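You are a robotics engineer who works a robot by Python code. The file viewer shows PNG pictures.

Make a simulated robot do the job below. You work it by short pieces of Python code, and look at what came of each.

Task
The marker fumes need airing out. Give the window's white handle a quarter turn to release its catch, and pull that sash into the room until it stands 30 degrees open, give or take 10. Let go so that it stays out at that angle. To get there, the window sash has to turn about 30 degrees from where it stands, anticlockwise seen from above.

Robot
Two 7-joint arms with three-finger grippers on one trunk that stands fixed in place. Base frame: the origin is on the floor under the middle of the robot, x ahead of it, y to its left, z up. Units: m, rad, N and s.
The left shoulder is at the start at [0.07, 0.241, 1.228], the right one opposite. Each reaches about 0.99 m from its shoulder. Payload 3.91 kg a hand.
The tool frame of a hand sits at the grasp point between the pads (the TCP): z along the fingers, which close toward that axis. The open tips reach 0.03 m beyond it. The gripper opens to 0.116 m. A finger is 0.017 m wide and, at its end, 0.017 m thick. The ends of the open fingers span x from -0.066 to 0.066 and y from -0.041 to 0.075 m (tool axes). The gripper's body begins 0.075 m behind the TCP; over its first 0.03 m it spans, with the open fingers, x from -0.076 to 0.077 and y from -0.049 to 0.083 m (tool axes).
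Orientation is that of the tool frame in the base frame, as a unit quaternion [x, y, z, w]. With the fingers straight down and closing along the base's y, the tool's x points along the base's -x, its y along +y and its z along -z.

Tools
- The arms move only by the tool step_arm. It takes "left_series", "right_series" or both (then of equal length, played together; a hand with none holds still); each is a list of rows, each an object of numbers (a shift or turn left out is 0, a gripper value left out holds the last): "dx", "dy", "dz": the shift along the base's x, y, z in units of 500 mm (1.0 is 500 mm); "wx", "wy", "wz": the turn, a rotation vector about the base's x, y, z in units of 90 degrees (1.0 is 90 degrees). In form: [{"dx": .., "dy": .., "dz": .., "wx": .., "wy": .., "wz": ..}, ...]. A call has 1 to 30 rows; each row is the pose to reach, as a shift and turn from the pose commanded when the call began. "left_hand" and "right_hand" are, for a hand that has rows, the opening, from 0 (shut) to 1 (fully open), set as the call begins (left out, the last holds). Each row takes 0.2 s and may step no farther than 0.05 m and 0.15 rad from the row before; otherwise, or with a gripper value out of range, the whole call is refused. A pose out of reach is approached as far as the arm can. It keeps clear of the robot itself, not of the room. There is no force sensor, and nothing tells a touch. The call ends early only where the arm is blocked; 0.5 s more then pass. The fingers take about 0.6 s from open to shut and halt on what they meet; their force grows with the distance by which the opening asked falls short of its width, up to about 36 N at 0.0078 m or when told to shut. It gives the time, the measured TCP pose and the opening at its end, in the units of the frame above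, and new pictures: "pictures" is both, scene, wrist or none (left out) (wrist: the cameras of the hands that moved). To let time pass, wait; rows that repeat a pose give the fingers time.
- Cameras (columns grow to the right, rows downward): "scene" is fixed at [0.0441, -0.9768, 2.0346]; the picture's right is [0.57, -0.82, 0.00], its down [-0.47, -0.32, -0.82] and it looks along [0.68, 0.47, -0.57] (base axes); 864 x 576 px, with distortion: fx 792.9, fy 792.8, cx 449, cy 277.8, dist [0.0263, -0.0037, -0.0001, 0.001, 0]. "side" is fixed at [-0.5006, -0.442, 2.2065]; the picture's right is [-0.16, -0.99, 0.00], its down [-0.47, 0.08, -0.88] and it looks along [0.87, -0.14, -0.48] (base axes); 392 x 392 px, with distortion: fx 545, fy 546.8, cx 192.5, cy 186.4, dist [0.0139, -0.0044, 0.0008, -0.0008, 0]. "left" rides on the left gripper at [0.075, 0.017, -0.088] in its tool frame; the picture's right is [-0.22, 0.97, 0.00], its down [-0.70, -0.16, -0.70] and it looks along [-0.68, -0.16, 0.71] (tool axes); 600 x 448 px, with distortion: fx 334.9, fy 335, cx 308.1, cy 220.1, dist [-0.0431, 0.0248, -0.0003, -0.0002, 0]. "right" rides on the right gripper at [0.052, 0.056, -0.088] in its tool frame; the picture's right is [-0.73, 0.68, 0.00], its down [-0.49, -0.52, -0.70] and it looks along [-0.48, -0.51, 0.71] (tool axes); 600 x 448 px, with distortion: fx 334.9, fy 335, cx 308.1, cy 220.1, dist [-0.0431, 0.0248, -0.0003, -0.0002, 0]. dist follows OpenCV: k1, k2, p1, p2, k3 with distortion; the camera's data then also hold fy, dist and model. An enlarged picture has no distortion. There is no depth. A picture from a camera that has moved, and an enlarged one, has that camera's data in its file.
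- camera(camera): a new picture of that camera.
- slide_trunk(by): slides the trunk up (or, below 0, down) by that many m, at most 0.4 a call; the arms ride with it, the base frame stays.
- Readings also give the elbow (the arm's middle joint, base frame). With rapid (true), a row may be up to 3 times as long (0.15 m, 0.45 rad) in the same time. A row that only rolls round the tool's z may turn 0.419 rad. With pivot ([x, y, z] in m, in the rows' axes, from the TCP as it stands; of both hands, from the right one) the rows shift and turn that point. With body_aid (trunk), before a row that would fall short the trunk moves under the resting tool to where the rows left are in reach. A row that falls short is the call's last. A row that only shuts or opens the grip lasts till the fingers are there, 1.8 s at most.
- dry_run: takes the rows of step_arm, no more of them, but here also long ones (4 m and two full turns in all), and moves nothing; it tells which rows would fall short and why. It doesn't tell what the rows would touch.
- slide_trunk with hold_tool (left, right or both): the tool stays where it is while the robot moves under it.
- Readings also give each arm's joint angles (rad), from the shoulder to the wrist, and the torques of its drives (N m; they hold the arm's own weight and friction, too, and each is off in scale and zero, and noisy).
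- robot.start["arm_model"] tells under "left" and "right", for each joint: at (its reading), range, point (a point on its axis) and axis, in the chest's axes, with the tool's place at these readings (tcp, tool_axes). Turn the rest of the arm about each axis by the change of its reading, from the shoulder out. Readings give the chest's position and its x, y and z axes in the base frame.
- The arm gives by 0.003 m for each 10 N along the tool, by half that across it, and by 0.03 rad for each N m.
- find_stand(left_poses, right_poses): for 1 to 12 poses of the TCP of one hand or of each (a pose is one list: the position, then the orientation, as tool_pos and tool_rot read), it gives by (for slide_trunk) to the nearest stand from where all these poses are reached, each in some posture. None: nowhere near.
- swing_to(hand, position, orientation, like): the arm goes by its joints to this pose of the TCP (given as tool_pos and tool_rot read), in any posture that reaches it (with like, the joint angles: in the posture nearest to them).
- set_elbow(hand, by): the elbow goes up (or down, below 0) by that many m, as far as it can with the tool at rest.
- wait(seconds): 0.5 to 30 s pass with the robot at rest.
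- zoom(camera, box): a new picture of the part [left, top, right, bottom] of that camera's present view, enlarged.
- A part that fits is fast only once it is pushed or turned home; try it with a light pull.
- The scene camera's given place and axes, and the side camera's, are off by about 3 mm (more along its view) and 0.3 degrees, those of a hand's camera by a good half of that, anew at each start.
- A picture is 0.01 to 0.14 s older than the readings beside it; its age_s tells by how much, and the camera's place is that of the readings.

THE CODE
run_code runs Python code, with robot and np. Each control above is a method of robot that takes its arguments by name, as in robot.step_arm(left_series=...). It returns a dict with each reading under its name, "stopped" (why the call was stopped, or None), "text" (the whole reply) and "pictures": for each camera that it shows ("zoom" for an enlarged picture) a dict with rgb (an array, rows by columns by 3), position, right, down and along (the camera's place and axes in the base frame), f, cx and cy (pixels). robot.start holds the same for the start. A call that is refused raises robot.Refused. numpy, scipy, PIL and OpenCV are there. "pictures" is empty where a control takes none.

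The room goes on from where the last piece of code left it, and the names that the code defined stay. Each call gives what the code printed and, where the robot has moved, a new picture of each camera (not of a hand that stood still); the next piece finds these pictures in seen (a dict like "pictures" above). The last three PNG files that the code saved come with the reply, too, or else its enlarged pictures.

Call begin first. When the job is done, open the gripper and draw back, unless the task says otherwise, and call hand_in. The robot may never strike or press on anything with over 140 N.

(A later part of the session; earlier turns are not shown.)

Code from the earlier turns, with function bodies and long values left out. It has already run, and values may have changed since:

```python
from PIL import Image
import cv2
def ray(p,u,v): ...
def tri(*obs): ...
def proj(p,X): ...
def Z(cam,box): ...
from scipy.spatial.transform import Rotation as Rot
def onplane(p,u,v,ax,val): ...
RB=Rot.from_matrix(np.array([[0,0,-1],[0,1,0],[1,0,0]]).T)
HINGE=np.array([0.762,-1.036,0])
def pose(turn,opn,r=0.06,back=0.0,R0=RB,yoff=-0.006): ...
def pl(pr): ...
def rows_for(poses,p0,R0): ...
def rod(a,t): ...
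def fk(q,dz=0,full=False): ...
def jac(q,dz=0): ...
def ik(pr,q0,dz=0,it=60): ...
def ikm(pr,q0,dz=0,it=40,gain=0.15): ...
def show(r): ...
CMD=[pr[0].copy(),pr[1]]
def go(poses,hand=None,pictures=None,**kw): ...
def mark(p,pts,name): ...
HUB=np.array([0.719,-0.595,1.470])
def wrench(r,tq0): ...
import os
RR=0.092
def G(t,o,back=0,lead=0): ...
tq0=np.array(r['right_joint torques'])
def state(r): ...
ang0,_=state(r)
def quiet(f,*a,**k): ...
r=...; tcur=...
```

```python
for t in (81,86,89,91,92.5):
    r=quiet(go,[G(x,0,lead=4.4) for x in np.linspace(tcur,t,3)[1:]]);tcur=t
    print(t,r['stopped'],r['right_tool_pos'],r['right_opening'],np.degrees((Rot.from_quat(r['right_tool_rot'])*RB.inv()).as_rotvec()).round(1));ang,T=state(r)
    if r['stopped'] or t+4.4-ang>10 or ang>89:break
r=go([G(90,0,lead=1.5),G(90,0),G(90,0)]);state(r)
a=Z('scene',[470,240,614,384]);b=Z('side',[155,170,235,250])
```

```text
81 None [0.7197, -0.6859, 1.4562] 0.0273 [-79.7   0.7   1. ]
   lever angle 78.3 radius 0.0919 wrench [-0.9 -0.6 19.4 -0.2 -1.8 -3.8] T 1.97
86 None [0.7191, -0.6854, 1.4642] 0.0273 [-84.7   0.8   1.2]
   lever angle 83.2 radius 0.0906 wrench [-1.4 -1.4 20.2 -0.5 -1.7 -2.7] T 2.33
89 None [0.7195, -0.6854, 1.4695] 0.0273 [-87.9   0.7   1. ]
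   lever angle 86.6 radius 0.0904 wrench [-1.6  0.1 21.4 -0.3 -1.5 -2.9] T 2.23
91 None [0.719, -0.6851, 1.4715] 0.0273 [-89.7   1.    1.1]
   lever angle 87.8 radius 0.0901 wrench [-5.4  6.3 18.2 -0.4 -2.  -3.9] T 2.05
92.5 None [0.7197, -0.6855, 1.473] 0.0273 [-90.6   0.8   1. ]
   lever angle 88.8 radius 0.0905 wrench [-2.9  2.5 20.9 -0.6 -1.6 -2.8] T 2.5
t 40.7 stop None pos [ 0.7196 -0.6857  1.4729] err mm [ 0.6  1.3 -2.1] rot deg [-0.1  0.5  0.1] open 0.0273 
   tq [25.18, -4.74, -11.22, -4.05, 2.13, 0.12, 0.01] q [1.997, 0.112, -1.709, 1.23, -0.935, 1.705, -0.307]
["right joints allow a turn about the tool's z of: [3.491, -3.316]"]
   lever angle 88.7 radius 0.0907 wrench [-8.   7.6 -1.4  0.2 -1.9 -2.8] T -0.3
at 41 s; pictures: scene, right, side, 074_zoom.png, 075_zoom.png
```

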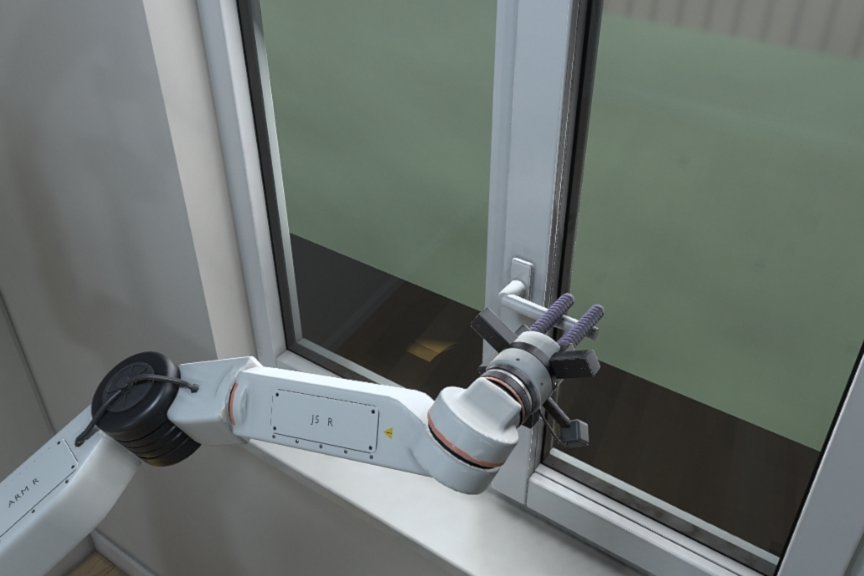

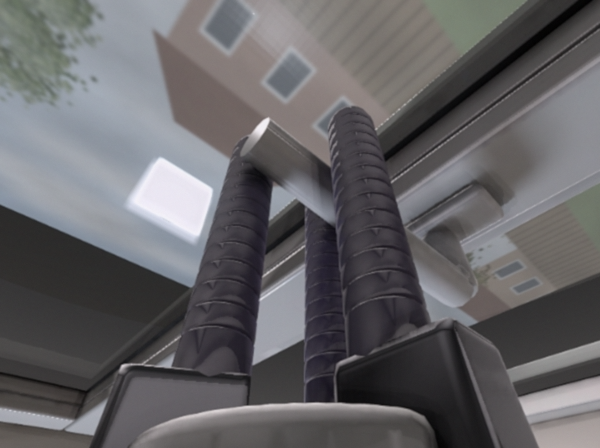

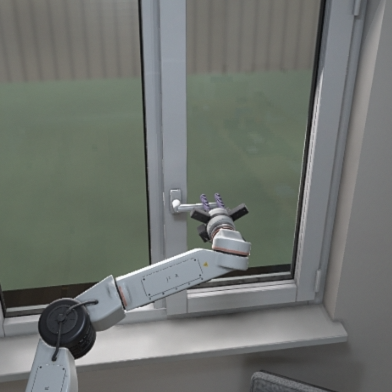

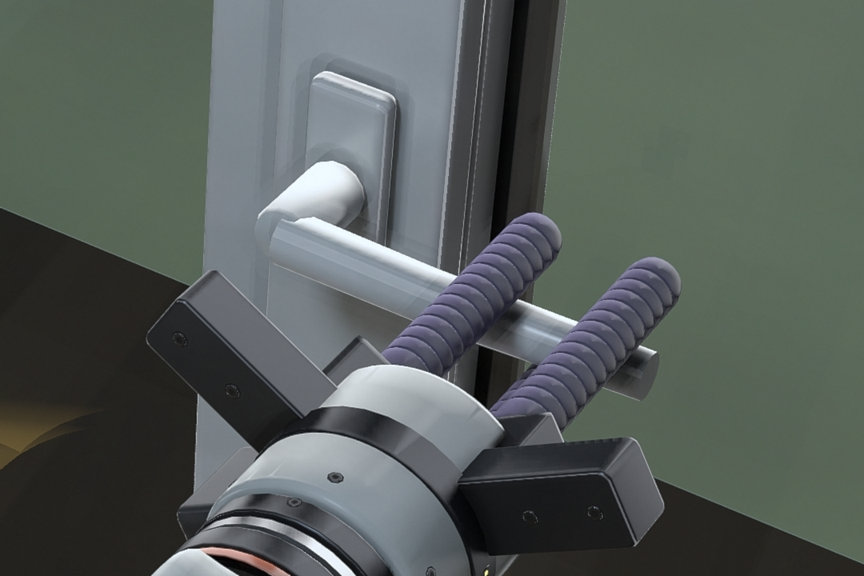

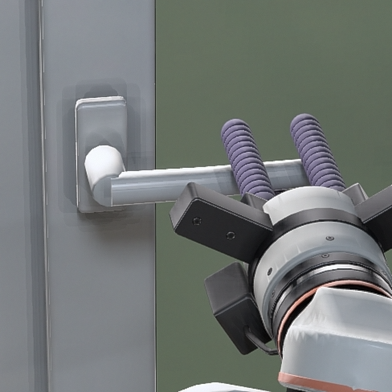

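```python
Pg=np.array([0.7196,-0.686,1.4735]);Rg=pose(90,0)[1]
def O(o,back=0):
    Ro=Rot.from_rotvec([0,0,np.radians(o)])
    return HINGE+Ro.apply(Pg-np.array([back,0,0])-HINGE),Ro*Rg
def sash(r):
    a=np.array(r['right_tool_pos'])-HINGE;b=Pg-HINGE
    an=np.degrees(np.arctan2(a[1],a[0])-np.arctan2(b[1],b[0]));print('   sash by hand',round(an,1),'radial mm',round(1e3*(np.hypot(*a[:2])-np.hypot(*b[:2])),1));return an
for o in (1,2,3,4):
    r=go([O(o-0.5),O(o)]);an=sash(r)
    if r['stopped'] or o-an>2.2:break
a=Z('scene',[460,240,604,384])
```

```text
t 41.5 stop None pos [ 0.7137 -0.6852  1.4741] err mm [0.2 1.6 0.6] rot deg [-0.1  0.2  0.3] open 0.0273 
   tq [21.91, -3.89, -9.73, -3.97, 0.92, 0.32, 0.12] q [1.998, 0.124, -1.709, 1.23, -0.944, 1.742, -0.326]
["right joints allow a turn about the tool's z of: [3.491, -3.316]"]
   sash by hand 0.9 radial mm 1.6
t 42.4 stop None pos [ 0.7082 -0.6876  1.474 ] err mm [0.8 0.1 0.5] rot deg [-0.   0.2  0.1] open 0.0273 
   tq [23.46, -4.51, -10.43, -3.15, 1.23, 0.0, -0.01] q [2.0, 0.133, -1.714, 1.234, -0.956, 1.782, -0.346]
["right joints allow a turn about the tool's z of: [3.491, -3.316]"]
   sash by hand 1.9 radial mm -0.0
t 43.2 stop None pos [ 0.7024 -0.6879  1.4744] err mm [1.1 0.8 0.9] rot deg [-0.   0.3  0.1] open 0.0273 
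   tq [23.09, -4.76, -11.08, -2.58, 1.14, -0.14, -0.03] q [2.002, 0.143, -1.717, 1.236, -0.97, 1.82, -0.365]
["right joints allow a turn about the tool's z of: [3.491, -3.316]"]
   sash by hand 2.8 radial mm 0.6
t 44.0 stop None pos [ 0.6951 -0.6895  1.4738] err mm [-0.2  0.3  0.3] rot deg [-0.1  0.2  0.2] open 0.0273 
   tq [23.13, -4.94, -10.47, -2.3, 1.31, -0.29, 0.19] q [2.004, 0.155, -1.723, 1.236, -0.984, 1.864, -0.386]
["right joints allow a turn about the tool's z of: [3.491, -3.316]"]
   sash by hand 4.0 radial mm 0.3
at 44 s; pictures: scene, right, side, 081_zoom.png
```

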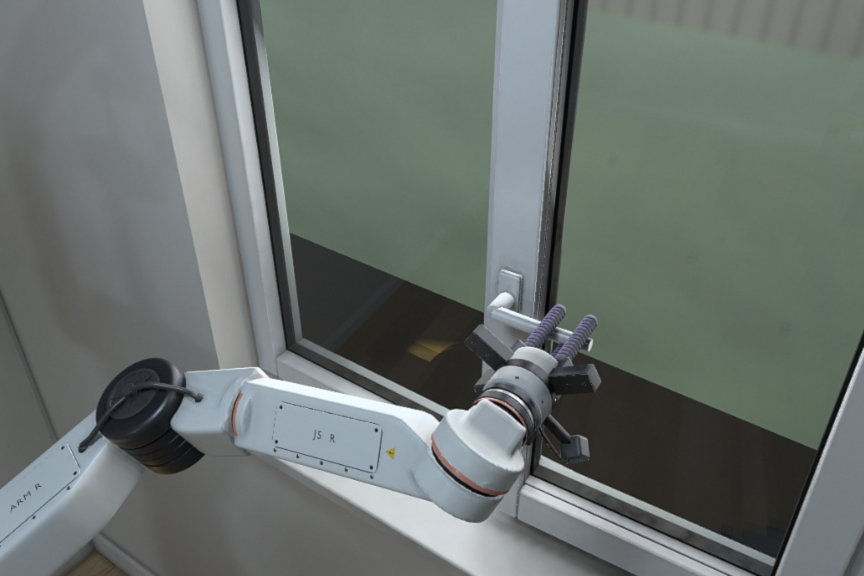

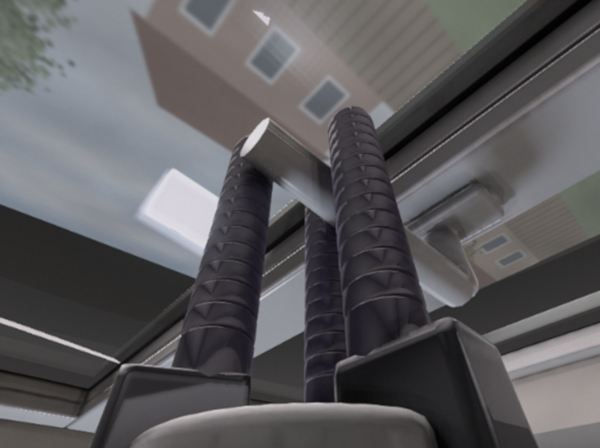

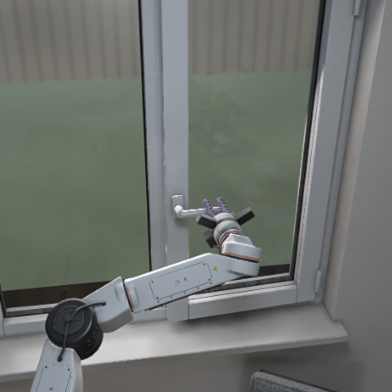

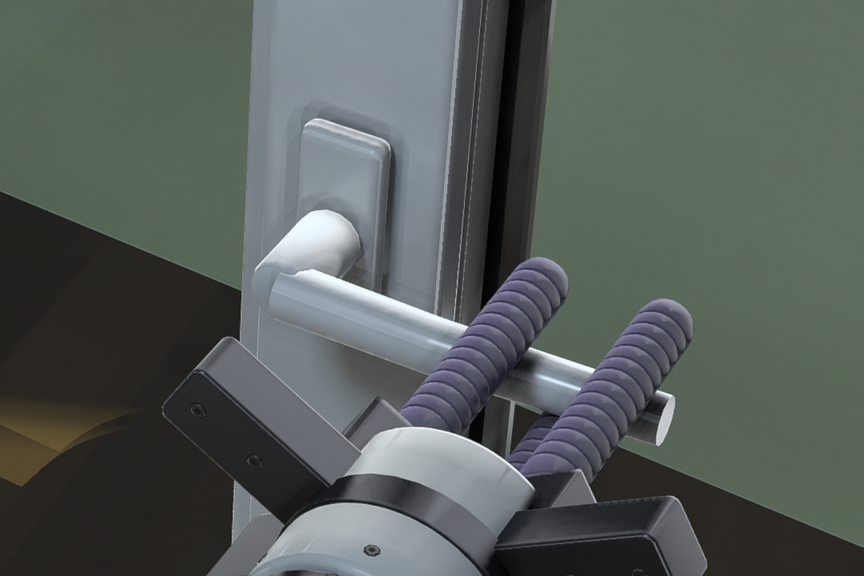

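```python
print(robot.dry_run(right_series=rows_for([O(o) for o in range(6,31,2)]+[O(30,b) for b in (0.03,0.06,0.09,0.12)],*CMD))['text'])
r=go([O(o) for o in np.arange(5,10.1,1)]);sash(r)
if not r['stopped']:
    r=go([O(o) for o in np.arange(11,16.1,1)]);sash(r)
```

```text
every row is in reach
t 45.5 stop None pos [ 0.6598 -0.6971  1.4735] err mm [0.3 1.6 0. ] rot deg [-0.   0.3  0.4] open 0.0273 
   tq [21.14, -3.76, -9.91, -2.6, 1.28, -0.31, 0.13] q [2.009, 0.239, -1.754, 1.206, -1.072, 2.105, -0.51]
["right joints allow a turn about the tool's z of: [3.491, -3.142]"]
   sash by hand 9.9 radial mm 1.4
t 47.1 stop None pos [ 0.625  -0.7103  1.4739] err mm [0.2 0.9 0.4] rot deg [-0.1  0.2  0.6] open 0.0273 
   tq [19.96, -5.75, -8.57, -2.7, 1.13, 0.01, 0.13] q [2.007, 0.344, -1.796, 1.138, -1.159, 2.349, -0.641]
["right joints allow a turn about the tool's z of: [3.665, -3.142]"]
   sash by hand 15.9 radial mm 0.8
at 47 s; pictures: scene, right, side
```

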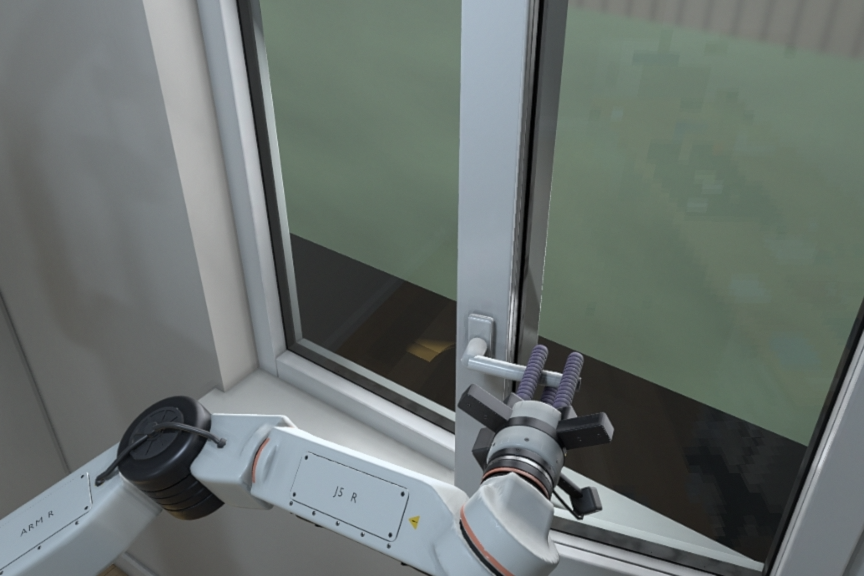

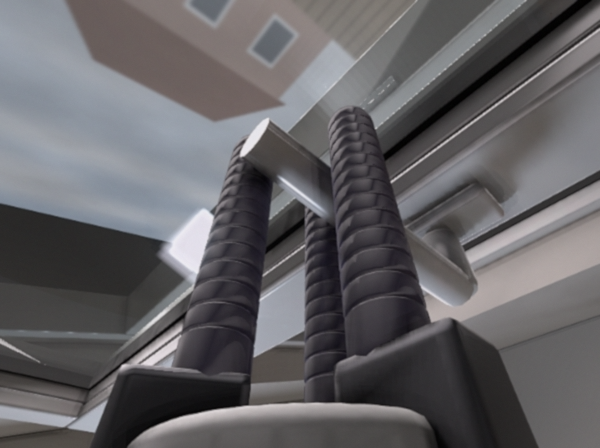

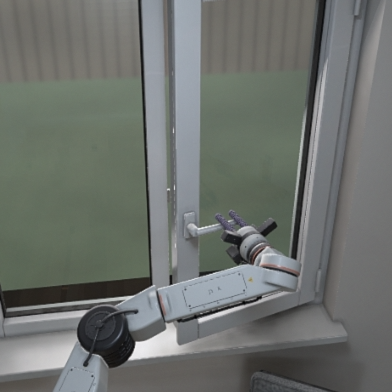

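```python
r=go([O(o) for o in np.arange(17,23.1,1)]);sash(r)
if not r['stopped']:
    r=go([O(o) for o in [24,25,26,27,28,28.8,29.4,29.8,30,30]]);sash(r)
```

```text
t 49.0 stop None pos [ 0.5869 -0.7309  1.4734] err mm [ 0.7 -0.5 -0.1] rot deg [0.  0.1 0.4] open 0.0273 
   tq [18.73, -7.77, -9.05, -2.76, 1.18, 1.02, -0.05] q [2.0, 0.485, -1.862, 1.011, -1.248, 2.62, -0.798]
["right joints allow a turn about the tool's z of: [3.84, -2.967]"]
   sash by hand 22.9 radial mm -0.8
t 51.0 stop None pos [ 0.5519 -0.7538  1.4733] err mm [ 1.6  0.3 -0.2] rot deg [0.1 0.2 0.2] open 0.0273 
   tq [16.99, -8.44, -6.3, -0.71, 0.96, 0.48, 0.09] q [2.019, 0.668, -1.932, 0.78, -1.292, 2.806, -0.916]
["right joints allow a turn about the tool's z of: [3.84, -2.793]"]
   sash by hand 29.8 radial mm -0.7
at 51 s; pictures: scene, right, side
```

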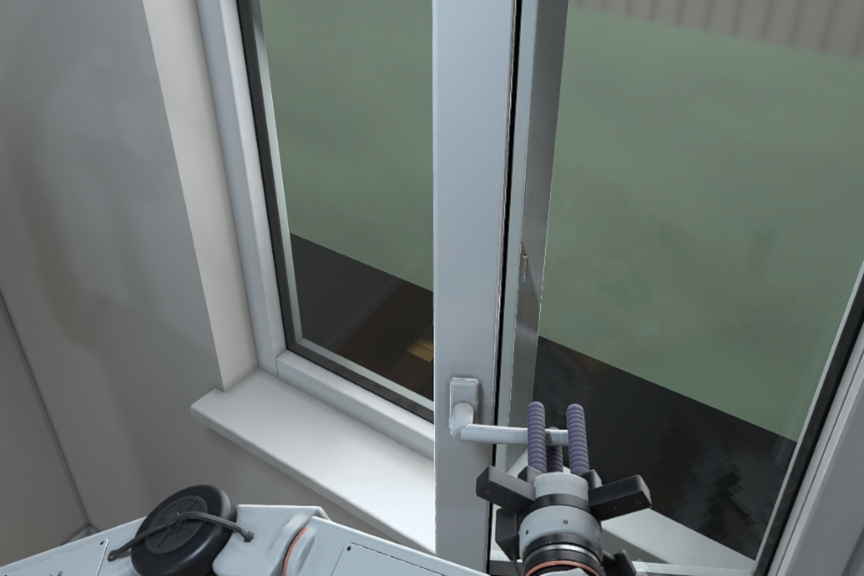

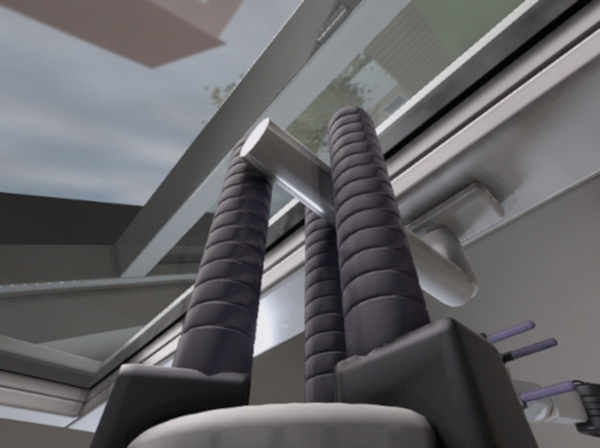

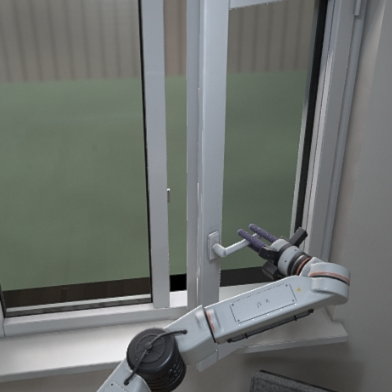

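```python
r=go([O(30)]*4,hand=0.6)
a0=Z('scene',[420,350,564,494])
robot.wait(seconds=3)
a1=Z('scene',[420,350,564,494])
print(robot.dry_run(right_series=rows_for([O(30,b) for b in (0.03,0.06,0.09,0.12)],*CMD))['text'])
```

```text
t 53.0 stop None pos [ 0.5494 -0.7552  1.474 ] err mm [-0.9 -1.1  0.5] rot deg [0.1 0.3 0. ] open 0.0694 
   tq [15.89, -11.42, -6.82, -1.37, 0.99, 0.98, 0.02] q [2.018, 0.665, -1.937, 0.787, -1.295, 2.815, -0.92]
["right joints allow a turn about the tool's z of: [3.84, -2.793]"]
every row is in reach
at 56 s; pictures: scene, right, side, 091_zoom.png, 093_zoom.png
```

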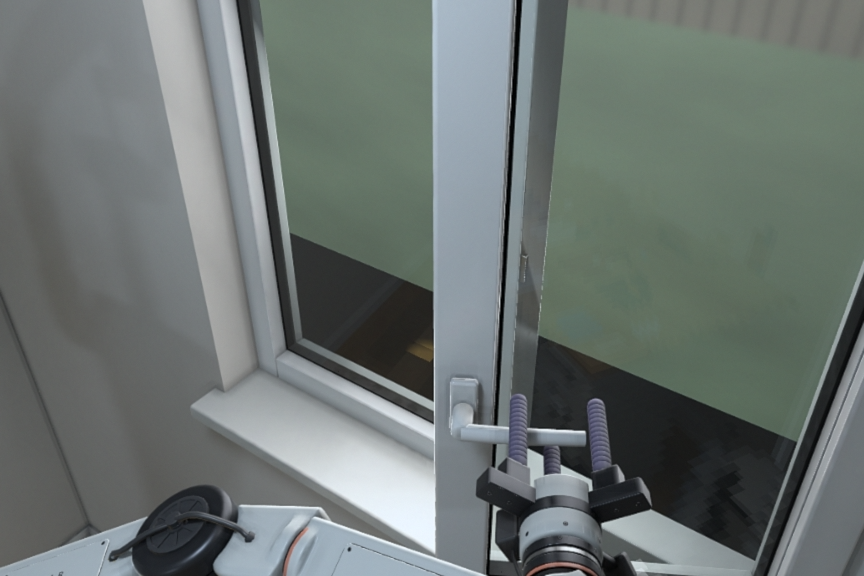

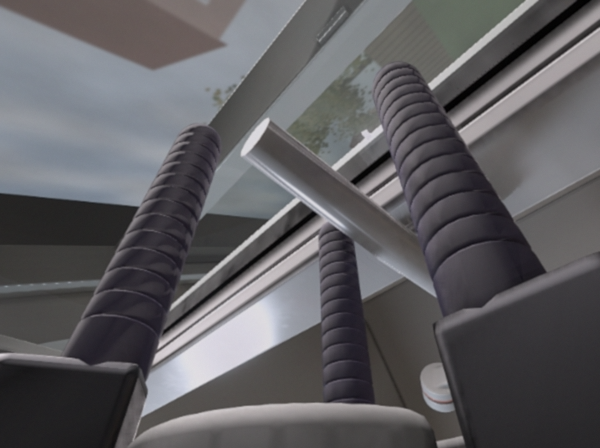

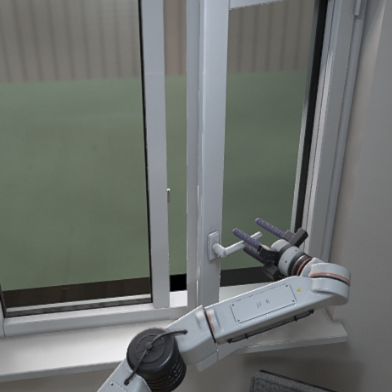

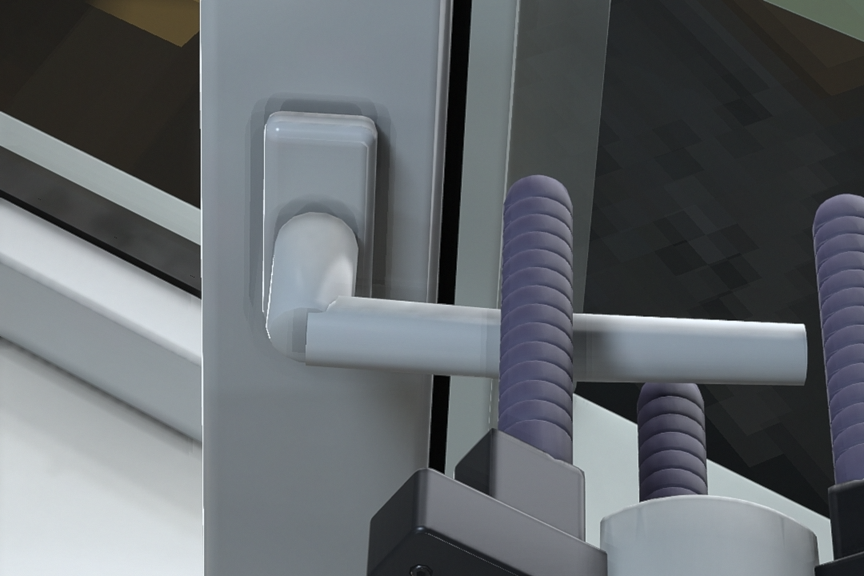

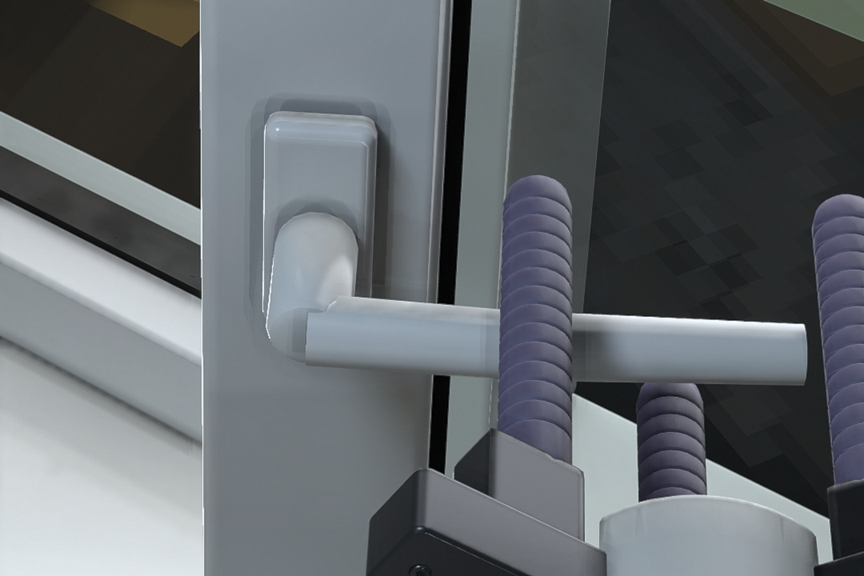

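```python
r=go([O(30,b) for b in (0.015,0.03,0.05,0.075,0.1,0.12)])
if not r['stopped']:
    pA,RA_=O(30,0.12);pB=np.array([0.38,-0.78,1.4735])
    ps=[(pA+(pB-pA)*s,Rot.from_rotvec([0,0,np.radians(30-20*s)])*Rg) for s in np.linspace(0,1,6)[1:]]
    d=robot.dry_run(right_series=rows_for(ps,*CMD))['text'];print(d)
    if 'every row' in d: r=go(ps,hand=1.0)
robot.wait(seconds=5)
f1=Z('scene',[420,350,564,494]);f2=Z('side',[195,210,275,290])
```

```text
t 57.6 stop None pos [ 0.4471 -0.8137  1.4731] err mm [ 0.7  0.4 -0.4] rot deg [0.  0.4 0.1] open 0.0694 
   tq [10.32, -10.79, -4.26, 3.89, 0.85, 0.81, -0.01] q [1.944, 1.007, -2.414, 0.586, -0.728, 2.894, -0.815]
["right joints allow a turn about the tool's z of: [3.665, -2.443]"]
every row is in reach
t 59.2 stop None pos [ 0.3783 -0.7793  1.4743] err mm [-1.7  0.7  0.8] rot deg [0.2 0.  0.1] open 0.1157 
   tq [8.85, 6.41, -6.34, 3.43, 0.72, 0.43, -0.05] q [1.368, 0.935, -2.26, 1.365, -0.295, 2.782, -0.304]
["right joints allow a turn about the tool's z of: [3.316, -3.316]"]
at 64 s; pictures: scene, right, side, 100_zoom.png, 101_zoom.png
```

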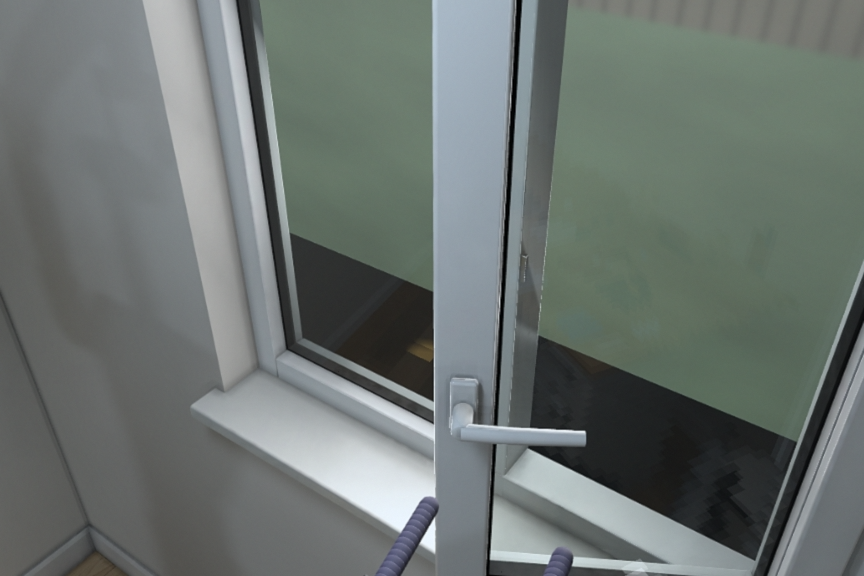

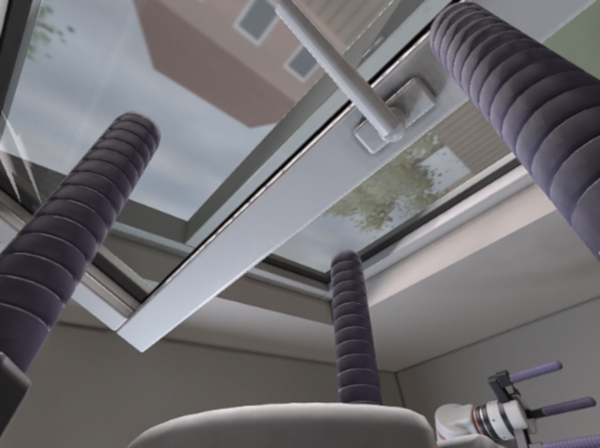

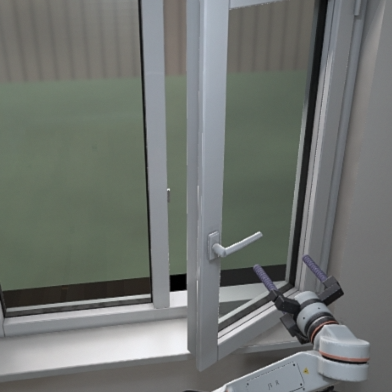

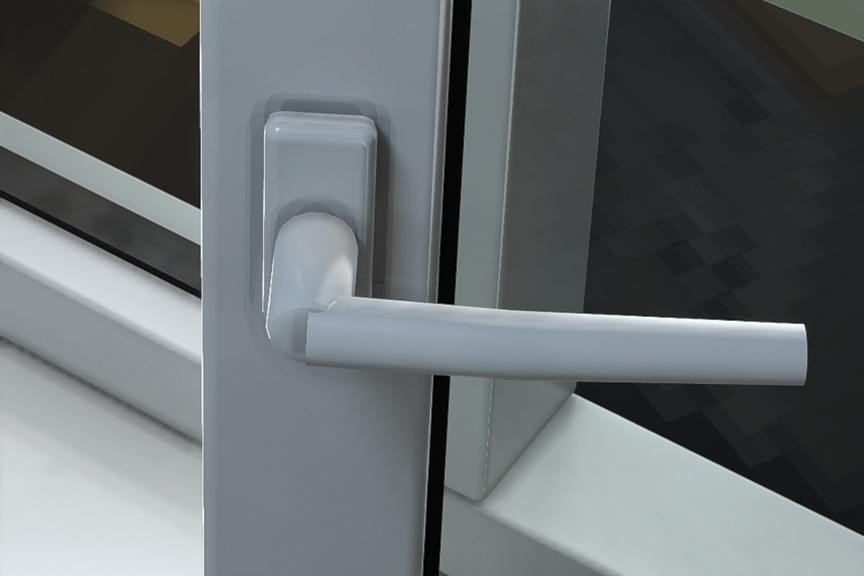

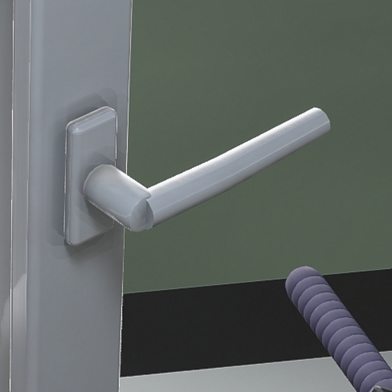

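```python
h,e=tri((f1,306,338),(f2,143,213));t,e2=tri((f1,805,357),(f2,324,120));print(h,e,t,e2)
h0=np.array([0.7116,-0.5946,1.4759])
a=h-HINGE;b=h0-HINGE
print('sash',np.degrees(np.arctan2(a[1],a[0])-np.arctan2(b[1],b[0])))
d=t-h;print('lever heading',np.degrees(np.arctan2(d[0],-d[1])),'lever from down',90+np.degrees(np.arctan2(d[2],np.hypot(*d[:2]))))
print(r['right_elbow'],fk(r['right_joint angles'],0,True)[2].round(2))
c=Z('side',[200,292,392,392])
```

```text
[ 0.501 -0.674  1.471] [0.0017, 0.0017] [ 0.5615 -0.7776  1.4732] [0.0024, 0.0024]
sash 29.277451136085816
lever heading 30.283938585555056 lever from down 91.05055261797446
[0.2718, -0.5541, 1.2094] [[ 0.07 -0.16  1.23]
 [ 0.07 -0.24  1.23]
 [ 0.13 -0.33  1.22]
 [ 0.27 -0.55  1.21]
 [ 0.25 -0.65  1.29]
 [ 0.15 -0.81  1.48]
 [ 0.21 -0.81  1.48]]
at 64 s; pictures: 103_zoom.png
```

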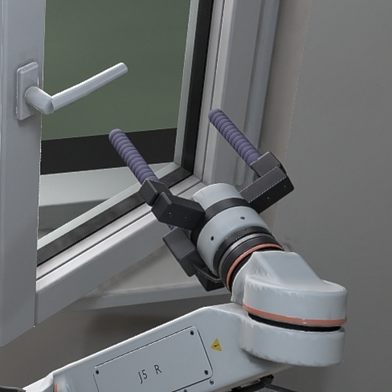

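Request:
hand_in()

```text
Handed in.
```

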